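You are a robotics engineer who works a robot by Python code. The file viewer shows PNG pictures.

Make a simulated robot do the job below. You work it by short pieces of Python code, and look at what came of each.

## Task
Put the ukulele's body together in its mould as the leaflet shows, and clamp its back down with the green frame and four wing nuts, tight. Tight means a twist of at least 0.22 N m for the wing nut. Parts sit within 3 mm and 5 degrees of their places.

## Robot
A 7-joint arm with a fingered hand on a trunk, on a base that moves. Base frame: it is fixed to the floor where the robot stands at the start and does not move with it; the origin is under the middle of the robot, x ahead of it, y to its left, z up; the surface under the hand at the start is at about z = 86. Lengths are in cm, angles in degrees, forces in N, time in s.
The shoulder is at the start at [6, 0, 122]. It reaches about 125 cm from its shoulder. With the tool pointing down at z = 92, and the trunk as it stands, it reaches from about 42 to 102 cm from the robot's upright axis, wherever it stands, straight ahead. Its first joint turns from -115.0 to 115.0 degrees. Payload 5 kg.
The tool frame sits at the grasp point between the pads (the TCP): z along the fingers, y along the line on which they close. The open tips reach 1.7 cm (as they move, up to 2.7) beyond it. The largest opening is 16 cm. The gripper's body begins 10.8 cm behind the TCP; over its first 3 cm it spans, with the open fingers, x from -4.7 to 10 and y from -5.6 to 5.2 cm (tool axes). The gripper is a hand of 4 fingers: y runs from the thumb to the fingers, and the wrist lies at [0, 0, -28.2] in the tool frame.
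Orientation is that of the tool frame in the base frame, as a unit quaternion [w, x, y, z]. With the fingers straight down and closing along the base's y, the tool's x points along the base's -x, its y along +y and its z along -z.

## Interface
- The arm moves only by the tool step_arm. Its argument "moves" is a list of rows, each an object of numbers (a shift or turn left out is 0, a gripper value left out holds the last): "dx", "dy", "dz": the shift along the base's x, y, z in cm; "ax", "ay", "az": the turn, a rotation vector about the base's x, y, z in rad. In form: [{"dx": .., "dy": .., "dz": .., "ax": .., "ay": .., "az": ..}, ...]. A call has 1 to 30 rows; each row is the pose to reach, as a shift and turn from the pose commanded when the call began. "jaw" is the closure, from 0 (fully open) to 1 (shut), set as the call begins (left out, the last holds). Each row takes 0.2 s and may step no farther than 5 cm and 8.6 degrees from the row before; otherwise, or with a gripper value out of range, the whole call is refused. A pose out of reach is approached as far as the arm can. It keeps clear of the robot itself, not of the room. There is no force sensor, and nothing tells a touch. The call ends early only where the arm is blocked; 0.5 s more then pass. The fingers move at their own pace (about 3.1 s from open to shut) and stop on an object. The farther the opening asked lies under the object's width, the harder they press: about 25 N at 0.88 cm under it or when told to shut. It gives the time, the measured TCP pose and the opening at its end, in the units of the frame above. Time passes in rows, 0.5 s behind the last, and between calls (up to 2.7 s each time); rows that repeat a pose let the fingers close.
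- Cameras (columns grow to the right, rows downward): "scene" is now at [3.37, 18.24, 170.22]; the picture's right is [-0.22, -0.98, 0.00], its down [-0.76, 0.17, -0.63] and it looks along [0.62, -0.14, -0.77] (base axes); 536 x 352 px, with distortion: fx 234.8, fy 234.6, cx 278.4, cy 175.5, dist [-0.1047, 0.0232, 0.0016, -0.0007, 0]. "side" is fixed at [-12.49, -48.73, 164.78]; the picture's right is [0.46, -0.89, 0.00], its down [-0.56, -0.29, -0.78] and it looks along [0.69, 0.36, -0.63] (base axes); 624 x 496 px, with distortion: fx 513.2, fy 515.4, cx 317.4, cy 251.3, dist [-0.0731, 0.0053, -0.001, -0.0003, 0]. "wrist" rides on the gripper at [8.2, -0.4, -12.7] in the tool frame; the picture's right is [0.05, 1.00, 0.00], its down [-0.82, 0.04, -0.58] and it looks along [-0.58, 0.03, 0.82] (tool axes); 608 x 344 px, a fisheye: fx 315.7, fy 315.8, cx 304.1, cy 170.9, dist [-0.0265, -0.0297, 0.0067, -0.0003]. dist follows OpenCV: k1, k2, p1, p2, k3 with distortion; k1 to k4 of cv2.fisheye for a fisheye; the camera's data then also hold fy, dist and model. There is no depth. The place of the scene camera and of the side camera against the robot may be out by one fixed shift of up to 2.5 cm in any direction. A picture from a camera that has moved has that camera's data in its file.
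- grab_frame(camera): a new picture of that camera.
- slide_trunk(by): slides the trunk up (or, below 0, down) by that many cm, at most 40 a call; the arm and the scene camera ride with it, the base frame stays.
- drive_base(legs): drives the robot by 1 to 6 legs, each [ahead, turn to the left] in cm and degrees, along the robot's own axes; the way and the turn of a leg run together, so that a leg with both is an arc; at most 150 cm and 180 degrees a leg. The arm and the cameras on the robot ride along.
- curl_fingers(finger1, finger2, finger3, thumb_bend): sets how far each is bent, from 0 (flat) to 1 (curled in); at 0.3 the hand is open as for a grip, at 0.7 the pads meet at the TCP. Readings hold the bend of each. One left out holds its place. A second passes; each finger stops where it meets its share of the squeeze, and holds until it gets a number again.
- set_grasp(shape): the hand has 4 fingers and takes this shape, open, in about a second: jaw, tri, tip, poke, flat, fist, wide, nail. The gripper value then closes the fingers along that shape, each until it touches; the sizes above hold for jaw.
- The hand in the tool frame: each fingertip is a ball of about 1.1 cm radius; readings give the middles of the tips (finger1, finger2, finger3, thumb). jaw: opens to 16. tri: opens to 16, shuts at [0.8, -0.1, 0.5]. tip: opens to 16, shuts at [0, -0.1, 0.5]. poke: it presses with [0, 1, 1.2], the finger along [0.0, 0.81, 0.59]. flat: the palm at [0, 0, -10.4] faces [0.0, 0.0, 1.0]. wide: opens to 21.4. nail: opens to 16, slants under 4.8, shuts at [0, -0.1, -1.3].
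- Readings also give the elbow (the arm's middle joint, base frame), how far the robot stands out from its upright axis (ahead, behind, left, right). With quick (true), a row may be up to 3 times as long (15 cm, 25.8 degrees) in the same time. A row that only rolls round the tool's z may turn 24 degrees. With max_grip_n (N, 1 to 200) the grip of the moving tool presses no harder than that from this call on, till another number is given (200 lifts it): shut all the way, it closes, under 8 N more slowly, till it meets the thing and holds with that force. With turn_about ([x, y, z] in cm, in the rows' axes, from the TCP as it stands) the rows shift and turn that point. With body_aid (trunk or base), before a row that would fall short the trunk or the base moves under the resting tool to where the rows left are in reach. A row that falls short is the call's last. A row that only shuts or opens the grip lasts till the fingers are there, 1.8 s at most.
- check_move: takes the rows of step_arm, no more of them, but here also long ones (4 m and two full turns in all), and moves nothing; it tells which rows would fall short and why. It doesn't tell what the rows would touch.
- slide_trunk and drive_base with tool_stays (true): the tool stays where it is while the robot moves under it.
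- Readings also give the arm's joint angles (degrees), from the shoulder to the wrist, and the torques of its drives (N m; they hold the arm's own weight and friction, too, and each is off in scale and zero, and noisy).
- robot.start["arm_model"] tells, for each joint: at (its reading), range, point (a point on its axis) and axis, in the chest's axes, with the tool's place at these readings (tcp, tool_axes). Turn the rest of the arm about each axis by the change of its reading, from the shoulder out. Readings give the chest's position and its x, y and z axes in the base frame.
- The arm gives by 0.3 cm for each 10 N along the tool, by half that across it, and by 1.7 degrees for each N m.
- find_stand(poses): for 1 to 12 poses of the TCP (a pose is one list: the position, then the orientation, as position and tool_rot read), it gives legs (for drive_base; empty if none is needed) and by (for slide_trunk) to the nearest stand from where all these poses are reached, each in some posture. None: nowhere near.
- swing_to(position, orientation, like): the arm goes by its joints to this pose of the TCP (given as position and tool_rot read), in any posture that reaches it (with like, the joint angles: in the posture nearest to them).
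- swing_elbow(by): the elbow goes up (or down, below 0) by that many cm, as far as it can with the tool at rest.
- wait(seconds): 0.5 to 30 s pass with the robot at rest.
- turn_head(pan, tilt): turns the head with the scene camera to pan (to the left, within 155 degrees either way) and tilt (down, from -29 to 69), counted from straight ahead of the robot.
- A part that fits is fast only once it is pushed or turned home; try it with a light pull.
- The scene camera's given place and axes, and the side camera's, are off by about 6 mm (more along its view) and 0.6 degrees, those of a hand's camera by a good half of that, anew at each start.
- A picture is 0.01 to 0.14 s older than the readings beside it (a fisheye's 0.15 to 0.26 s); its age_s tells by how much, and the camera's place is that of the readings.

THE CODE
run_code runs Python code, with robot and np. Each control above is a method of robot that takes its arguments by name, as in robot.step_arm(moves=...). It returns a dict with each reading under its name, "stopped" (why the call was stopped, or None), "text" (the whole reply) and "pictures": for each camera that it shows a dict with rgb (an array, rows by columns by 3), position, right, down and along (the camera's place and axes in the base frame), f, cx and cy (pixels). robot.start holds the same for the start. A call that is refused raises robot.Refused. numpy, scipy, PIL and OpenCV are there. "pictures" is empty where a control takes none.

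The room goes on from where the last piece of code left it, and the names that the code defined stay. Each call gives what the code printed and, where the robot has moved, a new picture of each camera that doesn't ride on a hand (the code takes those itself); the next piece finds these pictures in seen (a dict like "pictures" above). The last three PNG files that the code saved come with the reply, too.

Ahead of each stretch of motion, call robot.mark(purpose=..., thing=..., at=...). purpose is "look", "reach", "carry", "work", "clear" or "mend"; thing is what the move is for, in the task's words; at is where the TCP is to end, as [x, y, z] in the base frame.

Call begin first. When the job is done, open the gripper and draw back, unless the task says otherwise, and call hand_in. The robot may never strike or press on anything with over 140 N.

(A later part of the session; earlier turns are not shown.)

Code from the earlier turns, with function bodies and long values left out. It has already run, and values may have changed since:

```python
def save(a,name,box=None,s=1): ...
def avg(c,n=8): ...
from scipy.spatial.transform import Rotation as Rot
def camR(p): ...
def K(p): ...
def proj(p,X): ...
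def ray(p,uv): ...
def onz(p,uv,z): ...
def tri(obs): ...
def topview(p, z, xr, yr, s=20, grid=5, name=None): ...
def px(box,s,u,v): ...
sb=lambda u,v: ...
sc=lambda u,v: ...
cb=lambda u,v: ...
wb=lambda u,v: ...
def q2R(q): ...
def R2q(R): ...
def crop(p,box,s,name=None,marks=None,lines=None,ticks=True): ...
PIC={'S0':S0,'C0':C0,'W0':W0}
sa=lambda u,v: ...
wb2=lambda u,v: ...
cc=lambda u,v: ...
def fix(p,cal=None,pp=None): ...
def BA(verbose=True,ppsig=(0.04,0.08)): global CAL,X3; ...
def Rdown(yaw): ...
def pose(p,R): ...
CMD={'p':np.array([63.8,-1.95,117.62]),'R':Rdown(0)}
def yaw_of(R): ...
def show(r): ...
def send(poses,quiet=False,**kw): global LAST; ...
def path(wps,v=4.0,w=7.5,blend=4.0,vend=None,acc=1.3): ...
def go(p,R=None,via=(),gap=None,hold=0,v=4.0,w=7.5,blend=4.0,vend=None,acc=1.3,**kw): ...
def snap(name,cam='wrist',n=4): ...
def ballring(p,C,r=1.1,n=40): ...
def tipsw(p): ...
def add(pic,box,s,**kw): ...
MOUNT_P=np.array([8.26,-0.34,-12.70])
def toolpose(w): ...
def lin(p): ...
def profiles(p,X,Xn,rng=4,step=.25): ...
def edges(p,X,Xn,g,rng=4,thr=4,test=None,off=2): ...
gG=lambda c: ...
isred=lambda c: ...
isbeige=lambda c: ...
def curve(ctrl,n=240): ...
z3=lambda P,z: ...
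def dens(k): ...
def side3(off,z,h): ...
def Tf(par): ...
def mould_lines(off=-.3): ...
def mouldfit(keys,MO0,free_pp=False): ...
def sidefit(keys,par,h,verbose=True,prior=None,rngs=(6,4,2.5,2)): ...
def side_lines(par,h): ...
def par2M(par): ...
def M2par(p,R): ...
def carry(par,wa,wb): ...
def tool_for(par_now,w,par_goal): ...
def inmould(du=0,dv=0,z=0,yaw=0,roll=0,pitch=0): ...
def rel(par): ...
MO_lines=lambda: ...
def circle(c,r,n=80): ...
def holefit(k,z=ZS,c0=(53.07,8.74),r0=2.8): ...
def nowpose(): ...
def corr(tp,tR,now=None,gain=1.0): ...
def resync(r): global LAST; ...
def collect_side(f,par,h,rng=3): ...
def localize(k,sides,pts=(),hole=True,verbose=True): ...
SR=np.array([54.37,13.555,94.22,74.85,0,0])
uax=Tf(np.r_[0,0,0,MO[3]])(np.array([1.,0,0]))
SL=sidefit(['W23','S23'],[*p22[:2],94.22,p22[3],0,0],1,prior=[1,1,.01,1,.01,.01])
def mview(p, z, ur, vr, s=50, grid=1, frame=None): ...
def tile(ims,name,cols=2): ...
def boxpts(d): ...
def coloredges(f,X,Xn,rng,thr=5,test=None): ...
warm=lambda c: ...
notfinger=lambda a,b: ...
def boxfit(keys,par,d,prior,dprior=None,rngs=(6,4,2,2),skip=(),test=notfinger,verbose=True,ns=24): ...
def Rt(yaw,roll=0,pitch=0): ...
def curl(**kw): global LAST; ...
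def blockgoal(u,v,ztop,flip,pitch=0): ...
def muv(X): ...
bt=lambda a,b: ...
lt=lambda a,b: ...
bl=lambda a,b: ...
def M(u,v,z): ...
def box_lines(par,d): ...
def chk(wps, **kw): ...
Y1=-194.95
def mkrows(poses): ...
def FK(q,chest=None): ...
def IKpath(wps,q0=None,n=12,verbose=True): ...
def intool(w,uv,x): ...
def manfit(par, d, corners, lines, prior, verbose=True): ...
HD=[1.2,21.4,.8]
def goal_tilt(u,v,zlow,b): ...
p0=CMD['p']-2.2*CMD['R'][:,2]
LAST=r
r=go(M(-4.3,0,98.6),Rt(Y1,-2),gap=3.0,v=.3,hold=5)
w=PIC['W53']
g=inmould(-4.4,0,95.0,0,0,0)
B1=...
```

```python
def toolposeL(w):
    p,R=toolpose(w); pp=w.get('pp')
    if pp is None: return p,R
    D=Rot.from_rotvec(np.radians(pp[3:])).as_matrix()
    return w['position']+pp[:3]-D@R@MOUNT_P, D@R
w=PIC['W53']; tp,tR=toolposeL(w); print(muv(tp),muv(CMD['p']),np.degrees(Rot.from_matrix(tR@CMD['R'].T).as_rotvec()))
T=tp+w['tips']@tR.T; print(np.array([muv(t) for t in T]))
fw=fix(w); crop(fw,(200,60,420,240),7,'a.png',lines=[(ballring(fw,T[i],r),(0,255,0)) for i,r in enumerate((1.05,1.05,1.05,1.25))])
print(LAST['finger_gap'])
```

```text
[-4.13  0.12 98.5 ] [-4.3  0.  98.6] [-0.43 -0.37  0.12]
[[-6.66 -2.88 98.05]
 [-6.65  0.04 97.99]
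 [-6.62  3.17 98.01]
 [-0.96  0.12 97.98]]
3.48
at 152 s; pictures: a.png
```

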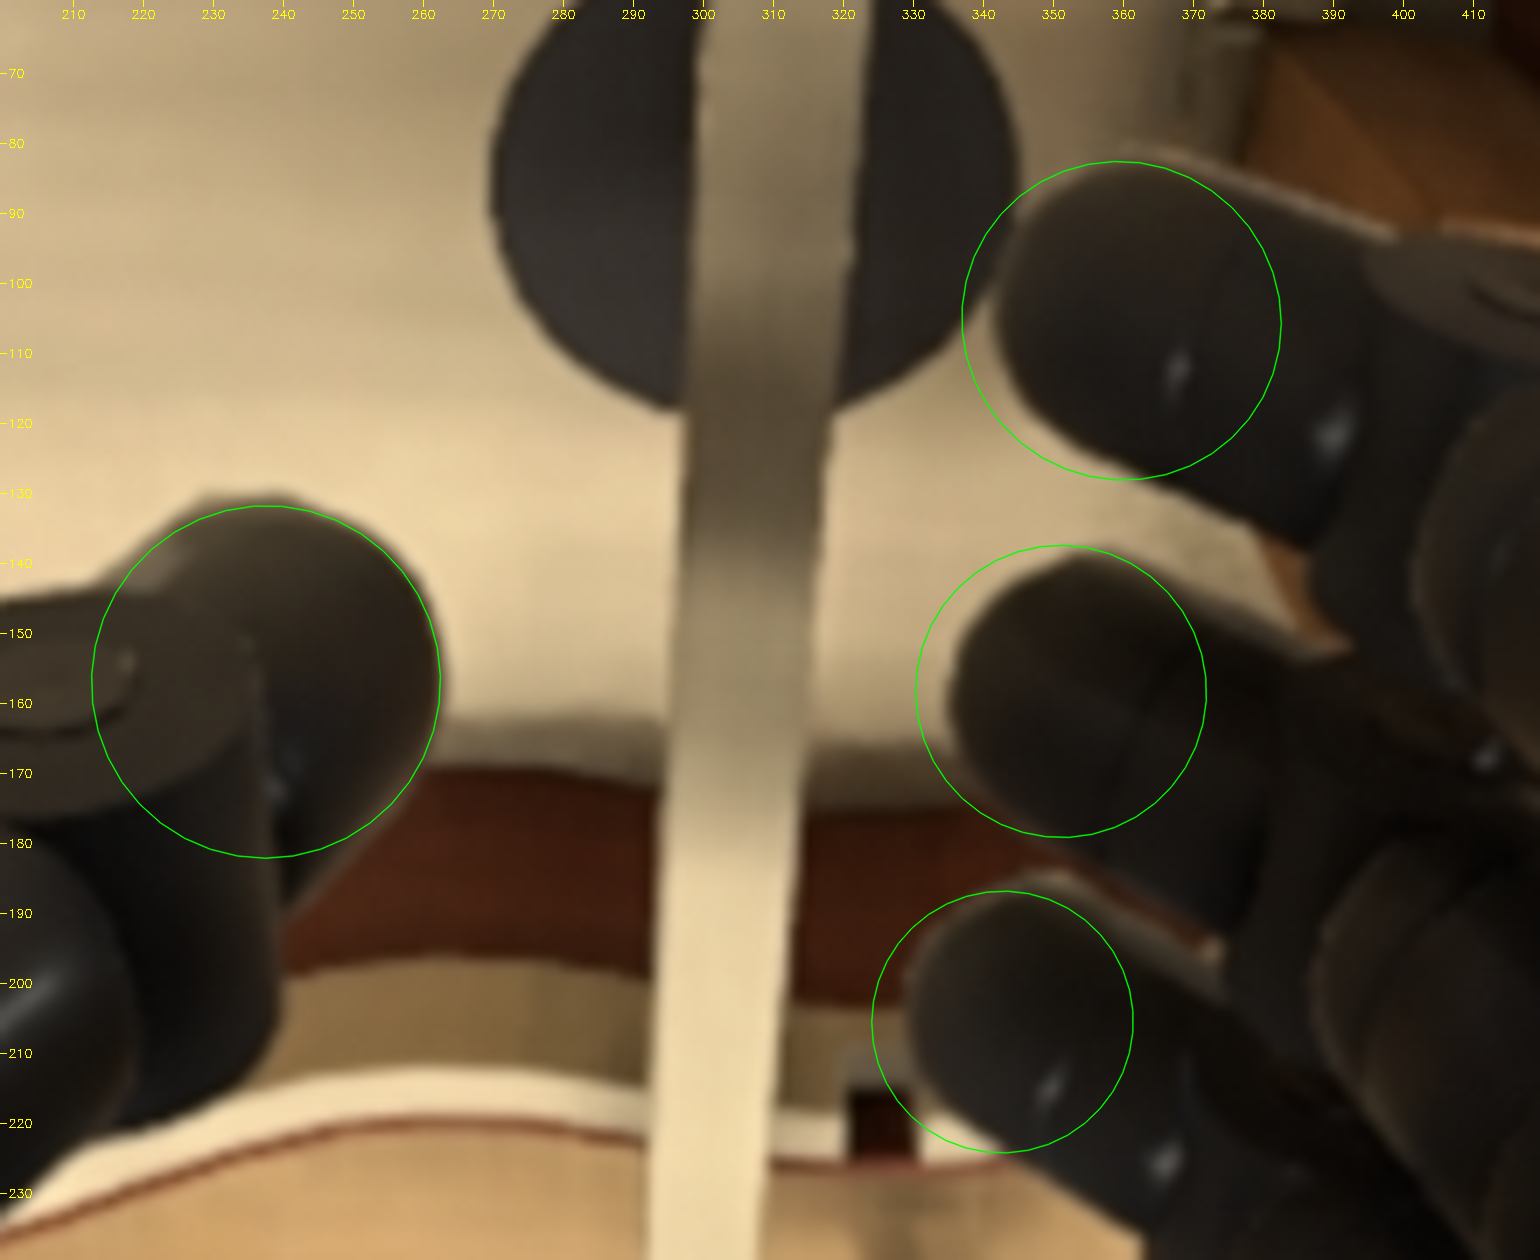

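```python
robot.mark(purpose="mend",thing="long brace (tip it upright)",at=M(-2.8,0,95.4).tolist())
r=go(M(-3.95,0,93.9),None,via=[(M(-4.5,0,96),None),(M(-4.45,0,94.3),None)],v=1.6,blend=.5,vend=.4,hold=2)
snap('W54'); w=PIC['W54']; localize('W54',[(SR,-1),(SL,1)]); tp,tR=toolposeL(w); print(muv(tp),muv(CMD['p']),muv(FK(LAST['joint angles'])[0]))
T=tp+w['tips']@tR.T; print(np.array([muv(t) for t in T]))
fw=fix(w); crop(fw,(200,0,420,320),4.5,'a.png',lines=box_lines(B1,HD)+[(ballring(fw,T[i],r),(0,255,0)) for i,r in enumerate((1.0,1.0,1.0,1.25))])
```

```text
t 153.4 pos [53.3   9.8  93.87] err [-0.01  0.04 -0.03] roterr [ 0.02 -0.15  0.12] gap 3.09 stopped None
   q [-32.1, 31.2, -22.6, 129.9, 24.9, 23.7, 94.5] tau [0.35, -35.66, -1.82, -7.24, 0.02, -0.2, -0.05]
   tips [[2.99, 2.59, 0.59], [0.07, 2.5, 0.61], [-2.94, 2.58, 0.64], [-0.01, -2.8, 0.4]] bend [0.62, 0.63, 0.62, 0.62]
pp W54 [ 0.06  0.14 -0.08 -0.27 -0.31 -0.12] 518 0.37326449076176693
[-3.89  0.08 93.74] [-3.95 -0.   93.9 ] [-4.07 -0.02 93.91]
[[-6.5  -2.91 93.26]
 [-6.41  0.01 93.22]
 [-6.49  3.02 93.17]
 [-1.11  0.09 93.23]]
at 153 s; pictures: scene, side, a.png
```

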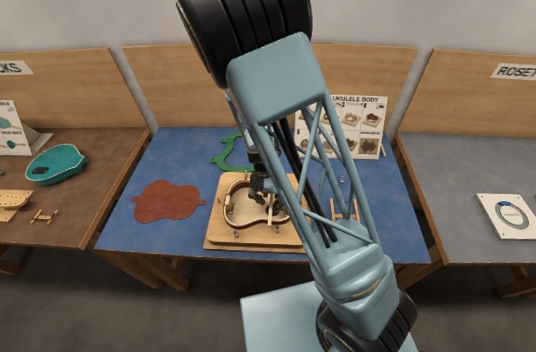

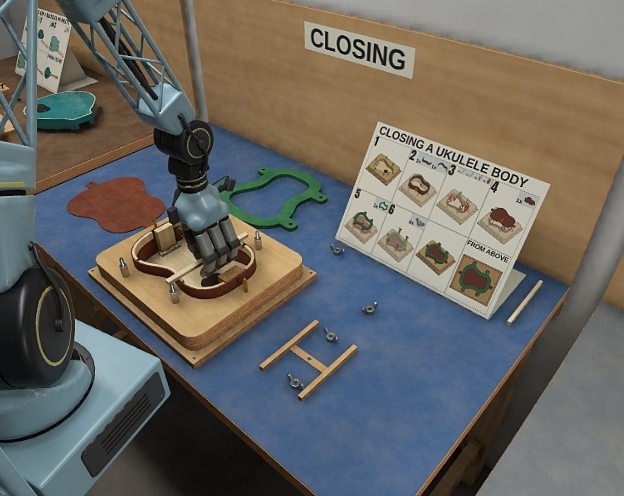

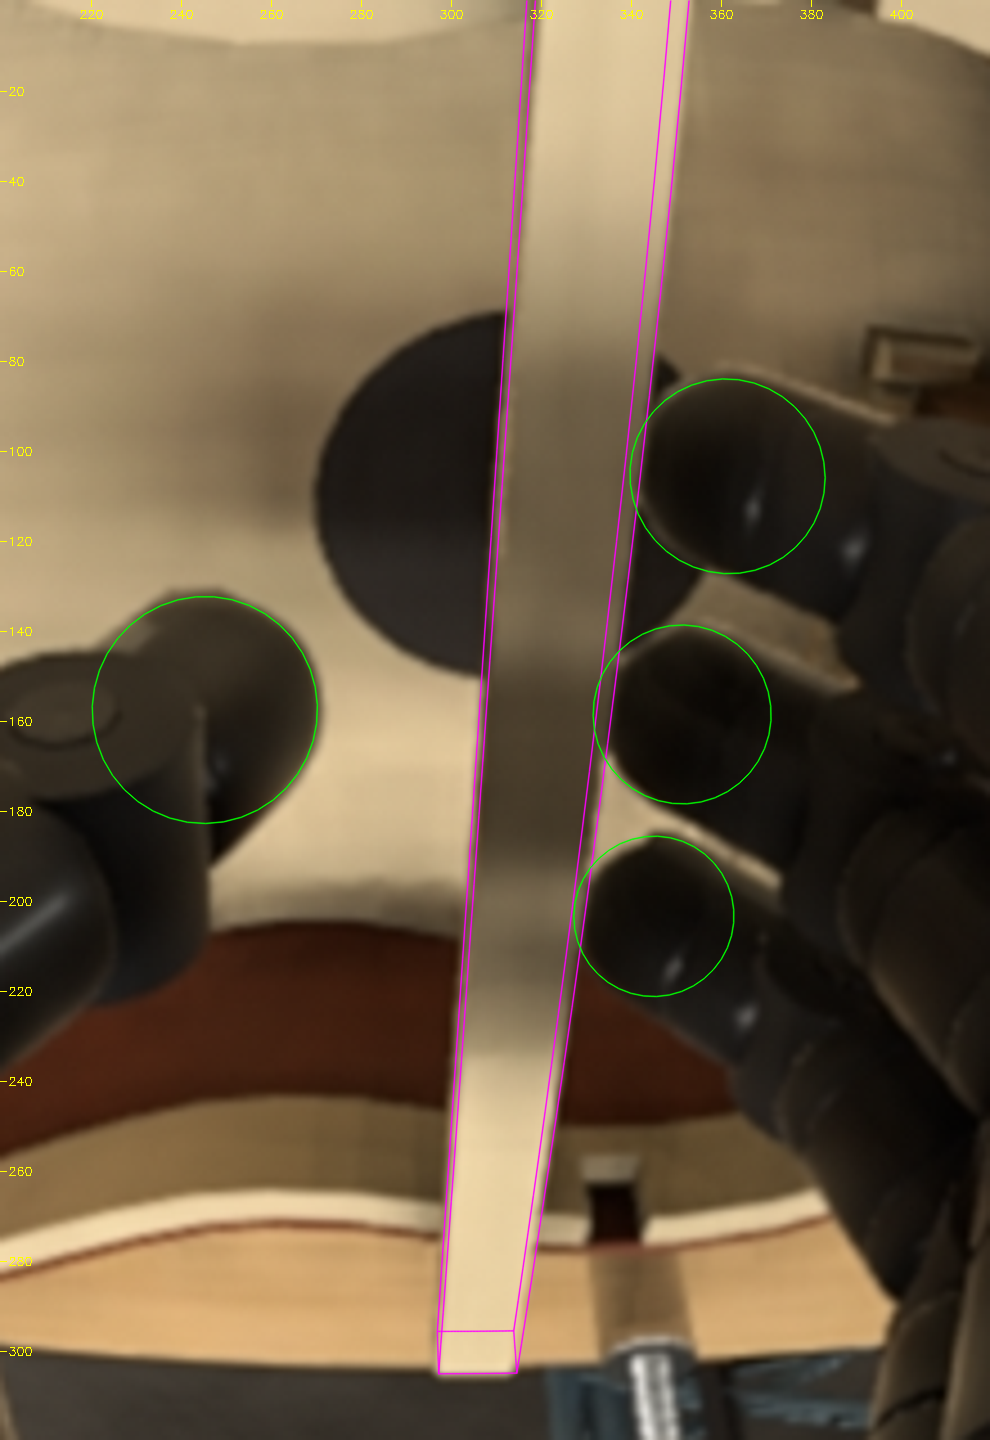

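```python
p0=CMD['p'].copy(); Z=np.array([0,0,1.])
ps=[(p0+a*uax+b*Z,CMD['R']) for a,b in [(.3,.03),(.56,.18),(.64,.53),(.73,.88),(.95,1.2),(1.18,1.42),(1.3,1.58),(1.3,1.58),(1.3,1.58),(1.3,1.58)]]
r=send(ps)
snap('W55'); snap('S55','side'); w=PIC['W55']; localize('W55',[(SR,-1),(SL,1)]); tp,tR=toolposeL(w); print(muv(tp),muv(CMD['p']),muv(FK(LAST['joint angles'])[0]))
T=tp+w['tips']@tR.T; print(np.array([muv(t) for t in T]))
LBd=[.8,21.4,1.18]; g=inmould(-3.66,0.1,95.43,0,0,0)
fw=fix(w); crop(fw,(200,0,420,320),4.5,'a.png',lines=box_lines(g,LBd))
crop(fix(PIC['S55']),(140,200,270,300),10,'b.png')
```

```text
t 155.5 pos [53.61 11.08 95.45] err [-0.03  0.07 -0.03] roterr [ 0.02 -0.15  0.12] gap 3.09 stopped None
   q [-34.9, 29.9, -24.3, 129.1, 23.6, 26.1, 97.0] tau [0.8, -34.91, -2.96, -7.89, 0.06, -0.15, 0.01]
   tips [[2.99, 2.59, 0.59], [0.0, 2.61, 0.6], [-2.94, 2.58, 0.64], [-0.01, -2.8, 0.4]] bend [0.62, 0.63, 0.62, 0.62]
pp W55 [-0.1  -0.07 -0.09 -0.37 -0.33  0.13] 483 0.36841913738356086
[-2.54  0.16 95.37] [-2.65 -0.   95.48] [-2.75  0.11 95.49]
[[-5.15 -2.84 94.91]
 [-5.18  0.15 94.87]
 [-5.16  3.09 94.81]
 [ 0.24  0.18 94.86]]
at 156 s; pictures: scene, side, a.png, b.png
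```

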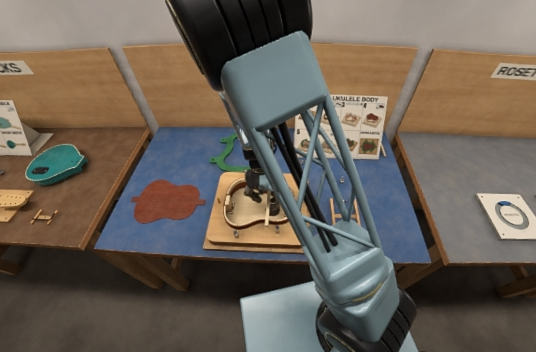

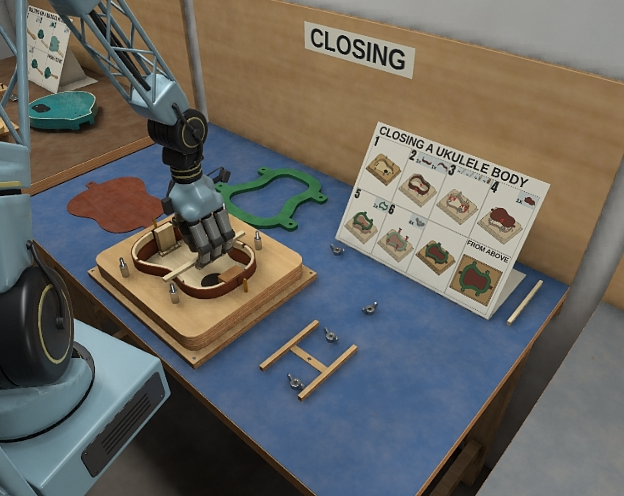

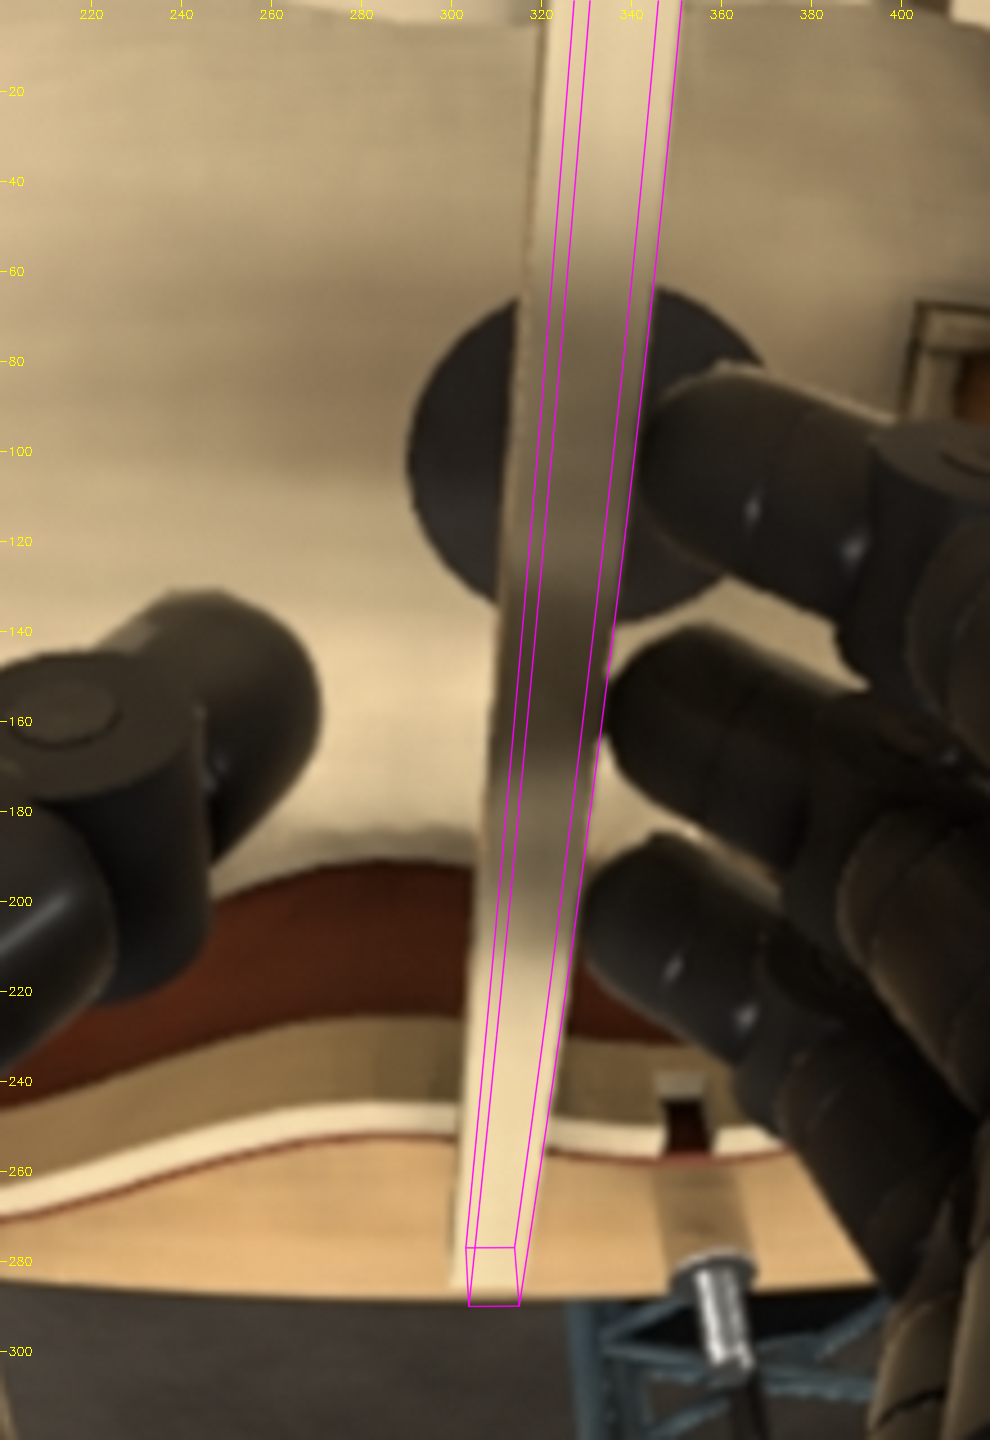

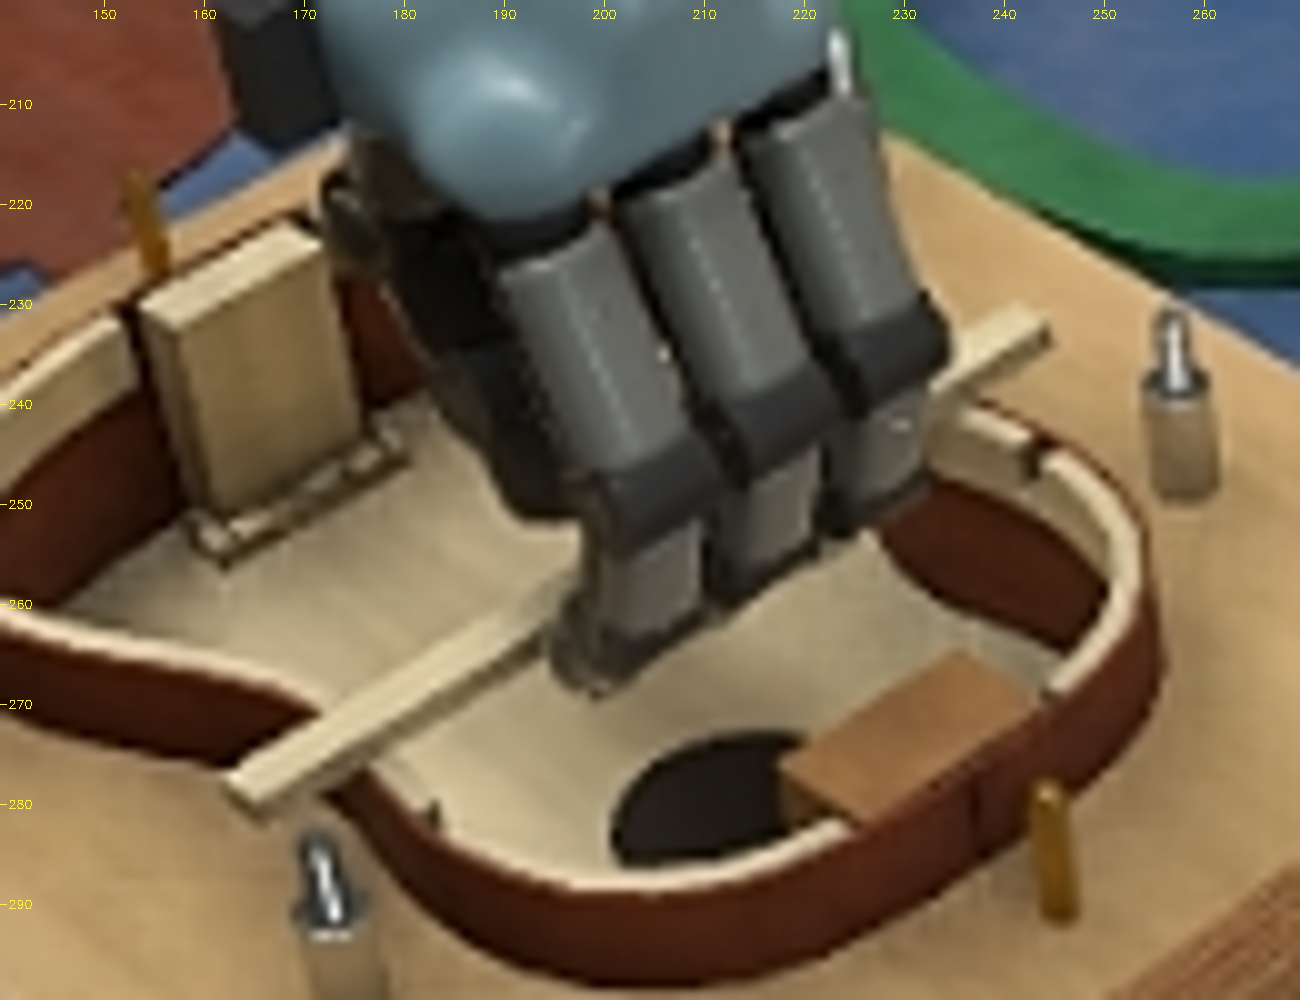

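```python
g=inmould(-3.5,0.1,95.05,0,0,0); HD=[1.17,21.4,.8]
B2,d1=boxfit(['W55','S55'],g,HD,[.5,.5,.03,1,.01,.01],rngs=(4,3,2,2),test=lambda a,b:(a.max(-1)>40)&(b.max(-1)>40),ns=40); print(rel(B2))
w=PIC['W55']; fw=fix(w)
crop(fw,(290,50,520,240),7,'a.png',lines=box_lines(B2,HD))
w0=dict(w); w0.pop('pp')
for uv in [(419,103),(493,155)]: print(intool(w0,uv,4.1))
```

```text
['W55', 'S55'] [53.201, 10.221, 95.191, 75.153, -0.0, 0.0, 1.17, 21.4, 0.8] [('W55', 2, 3, 29, -0.2), ('W55', 3, 0, 40, 0.2), ('S55', 0, 1, 32, -0.4), ('S55', 1, 2, 33, 0.4), ('S55', 2, 3, 24, 0.1), ('S55', 3, 0, 33, 0.1), ('S55', 6, 7, 21, 0.3), ('S55', 7, 4, 13, 0.2), ('S55', 0, 4, 25, 0.7), ('S55', 2, 6, 40, 0.7), ('S55', 3, 7, 27, -0.6)]
[-3.53  0.22  3.42  0.1  -0.    0.  ]
[ 4.1   4.58 -1.25]
[ 4.1   6.13 -5.01]
at 156 s; pictures: a.png
```

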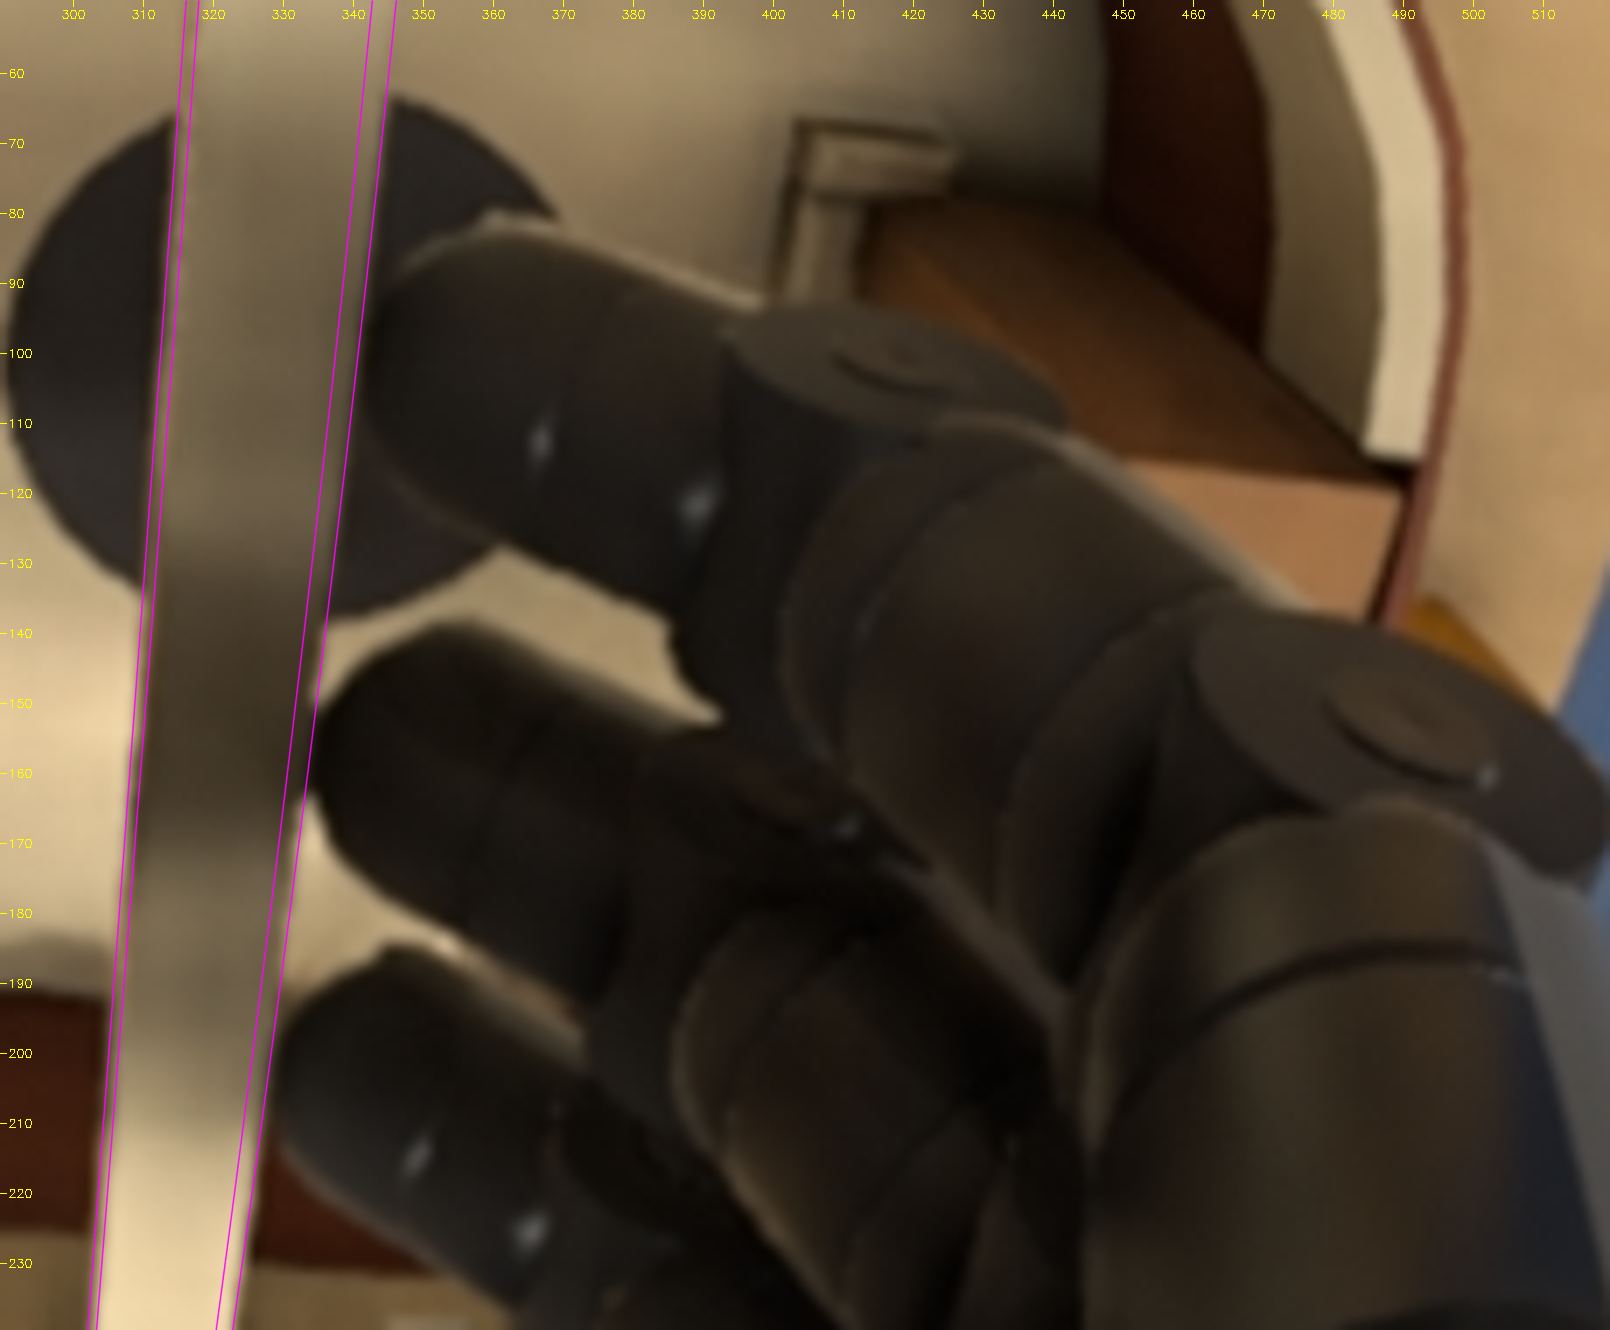

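```python
FB=np.array([0,2.68,.6]); OFF=0.1*uax+np.array([0,0,-.12])
def fpose(u,z,roll,v=0.1):
    R=Rt(Y1,roll); return M(u,v,z)-R@FB-OFF, R
print(muv(fpose(-5.2,94.85,-2)[0]),muv(CMD['p']))
wp=[fpose(-5.9,94.6,3),fpose(-5.9,93.3,17),fpose(-5.3,92.9,22),fpose(-4.5,92.92,22)]
ps=path(wp,v=1.2,w=5,blend=.3,vend=.3)
ps+=[fpose(u,z,22) for u,z in [(-4.5,93.15),(-4.5,93.4),(-4.47,93.65),(-4.45,93.85),(-4.45,93.85),(-4.45,93.85)]]
r=send(ps)
snap('W56'); snap('S56','side'); w=PIC['W56']; localize('W56',[(SR,-1),(SL,1)]); tp,tR=toolposeL(w); print(muv(tp),muv(CMD['p']),muv(FK(LAST['joint angles'])[0]))
T=tp+w['tips']@tR.T; print(np.array([muv(t) for t in T]))
fw=fix(w); crop(fw,(200,0,420,320),4.5,'a.png',lines=box_lines(B2,HD))
crop(fix(PIC['S56']),(140,200,270,300),10,'b.png')
```

```text
[-2.6   0.1  95.48] [-2.65 -0.   95.48]
t 158.4 pos [53.65 11.35 95.42] err [ 0.01 -0.04 -0.11] roterr [-0.03  0.06  0.22] gap 3.09 stopped None
   q [-2.5, 27.5, -1.4, 135.0, 64.3, 24.3, 45.5] tau [-0.08, -33.45, 0.9, -7.54, 0.16, 0.46, -0.06]
   tips [[2.99, 2.59, 0.59], [0.0, 2.61, 0.6], [-2.94, 2.58, 0.64], [-0.01, -2.8, 0.4]] bend [0.62, 0.63, 0.62, 0.62]
pp W56 [ 0.    0.03 -0.26 -0.23 -0.37 -0.18] 440 0.4111581131881521
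[-2.32  0.2  95.41] [-2.29  0.1  95.53] [-2.45  0.1  95.57]
[[-4.51 -2.79 93.91]
 [-4.52  0.2  93.88]
 [-4.47  3.14 93.84]
 [ 0.42  0.21 96.08]]
at 158 s; pictures: scene, side, a.png, b.png
```

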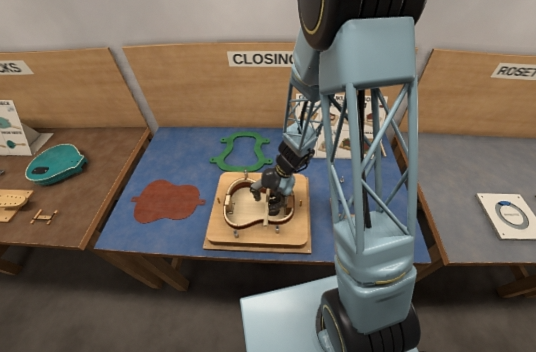

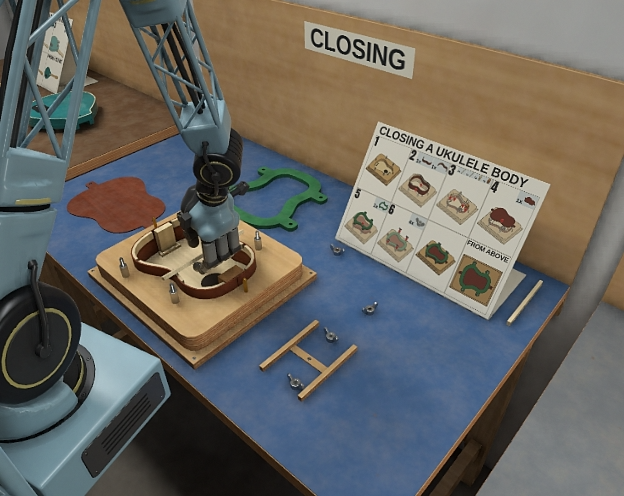

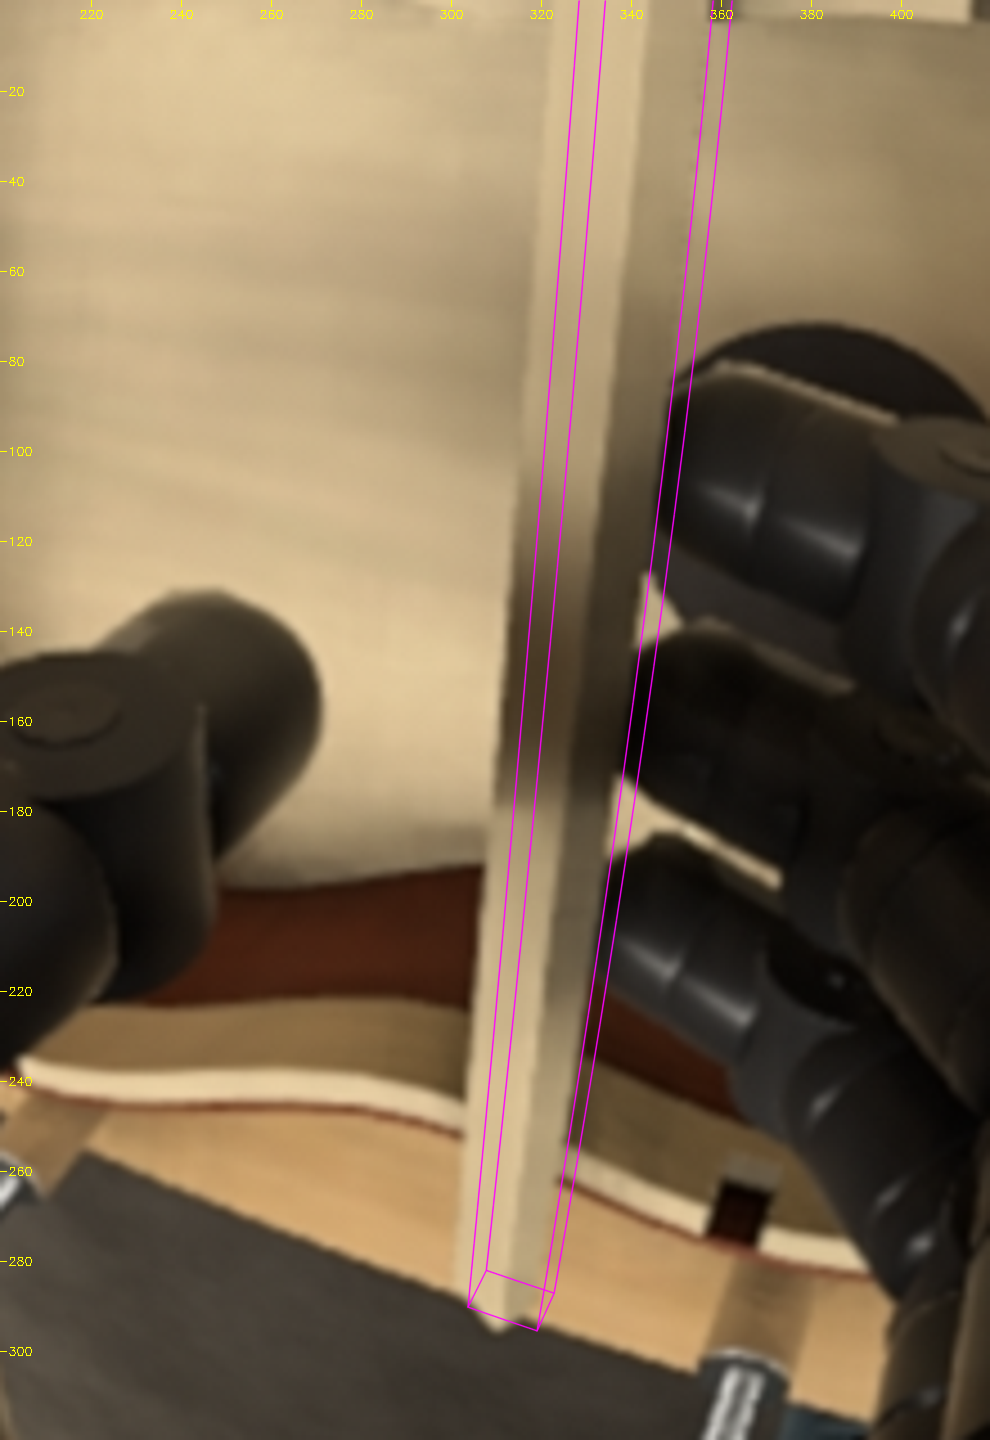

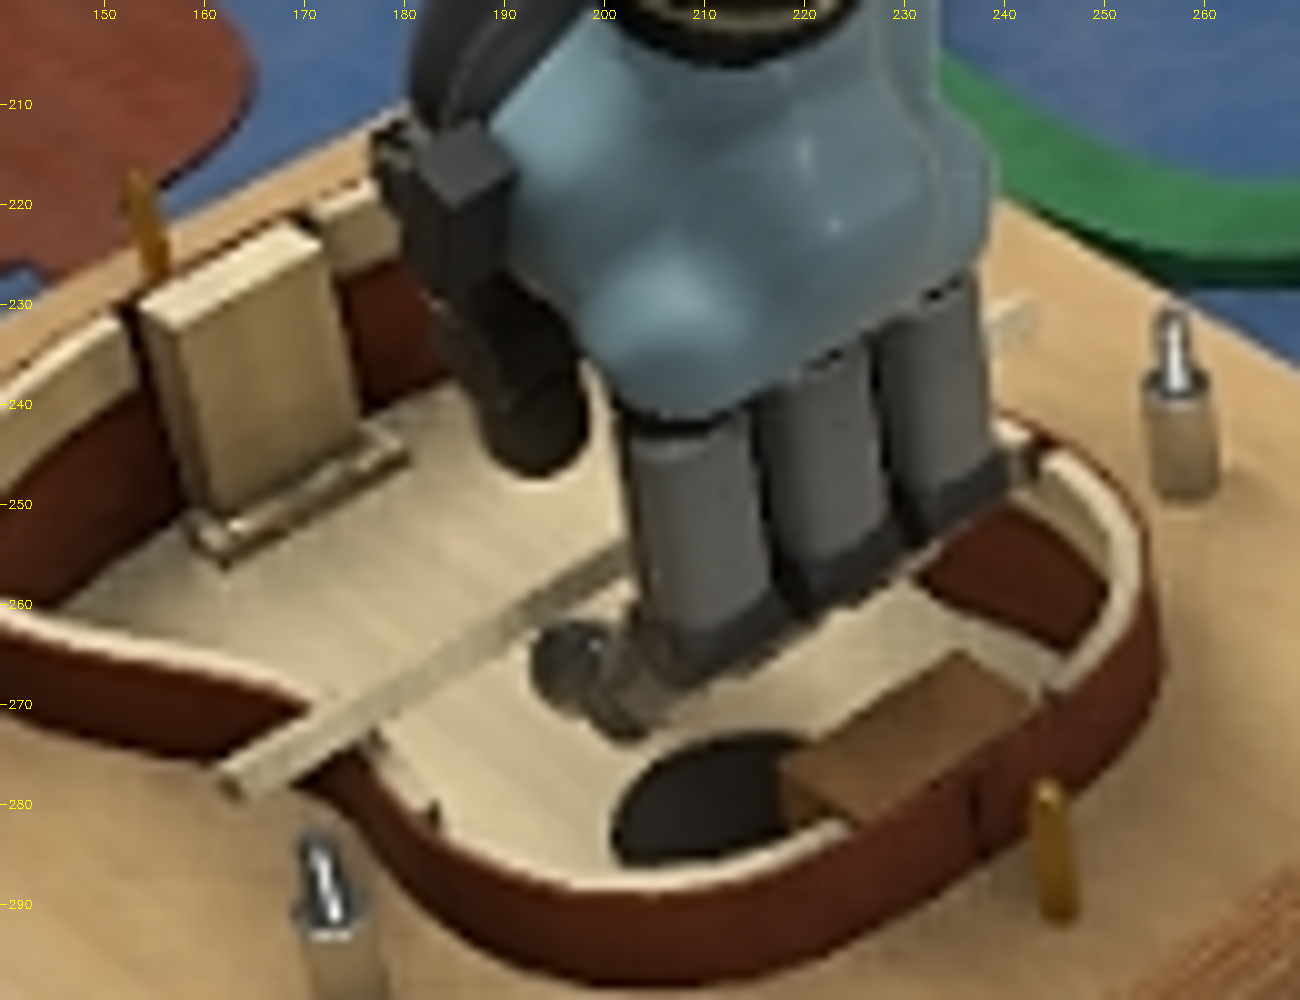

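```python
ps=[fpose(u,z,22) for u,z in [(-4.43,94.08),(-4.37,94.32),(-4.28,94.56),(-4.18,94.8),(-4.15,94.85),(-4.15,94.85),(-4.15,94.85),(-4.15,94.85)]]
r=send(ps)
snap('W57'); snap('S57','side'); w=PIC['W57']; localize('W57',[(SR,-1),(SL,1)]); tp,tR=toolposeL(w); print(muv(tp),muv(CMD['p']),muv(FK(LAST['joint angles'])[0]))
T=tp+w['tips']@tR.T; print(np.array([muv(t) for t in T]))
g=inmould(-2.54,0.2,95.42,0,0,0); LBd=[.8,21.4,1.17]
fw=fix(w); crop(fw,(200,0,420,320),4.5,'a.png',lines=box_lines(g,LBd))
crop(fix(PIC['S57']),(140,200,270,300),10,'b.png')
```

```text
t 160.1 pos [53.76 11.72 96.49] err [ 0.04  0.04 -0.04] roterr [-0.03  0.06  0.22] gap 3.09 stopped None
   q [-3.7, 26.3, -2.3, 134.8, 62.4, 25.1, 48.2] tau [0.84, -33.26, 1.19, -7.24, 0.15, 0.33, 0.0]
   tips [[2.99, 2.59, 0.59], [0.0, 2.61, 0.6], [-2.94, 2.58, 0.64], [-0.01, -2.8, 0.4]] bend [0.62, 0.63, 0.62, 0.62]
pp W57 [-0.12  0.12 -0.06 -0.1  -0.38 -0.14] 433 0.32958019894340973
[-1.93  0.18 96.41] [-1.99  0.1  96.53] [-2.09  0.01 96.58]
[[-4.11 -2.82 94.92]
 [-4.13  0.17 94.88]
 [-4.08  3.11 94.84]
 [ 0.82  0.19 97.08]]
at 160 s; pictures: scene, side, a.png, b.png
```

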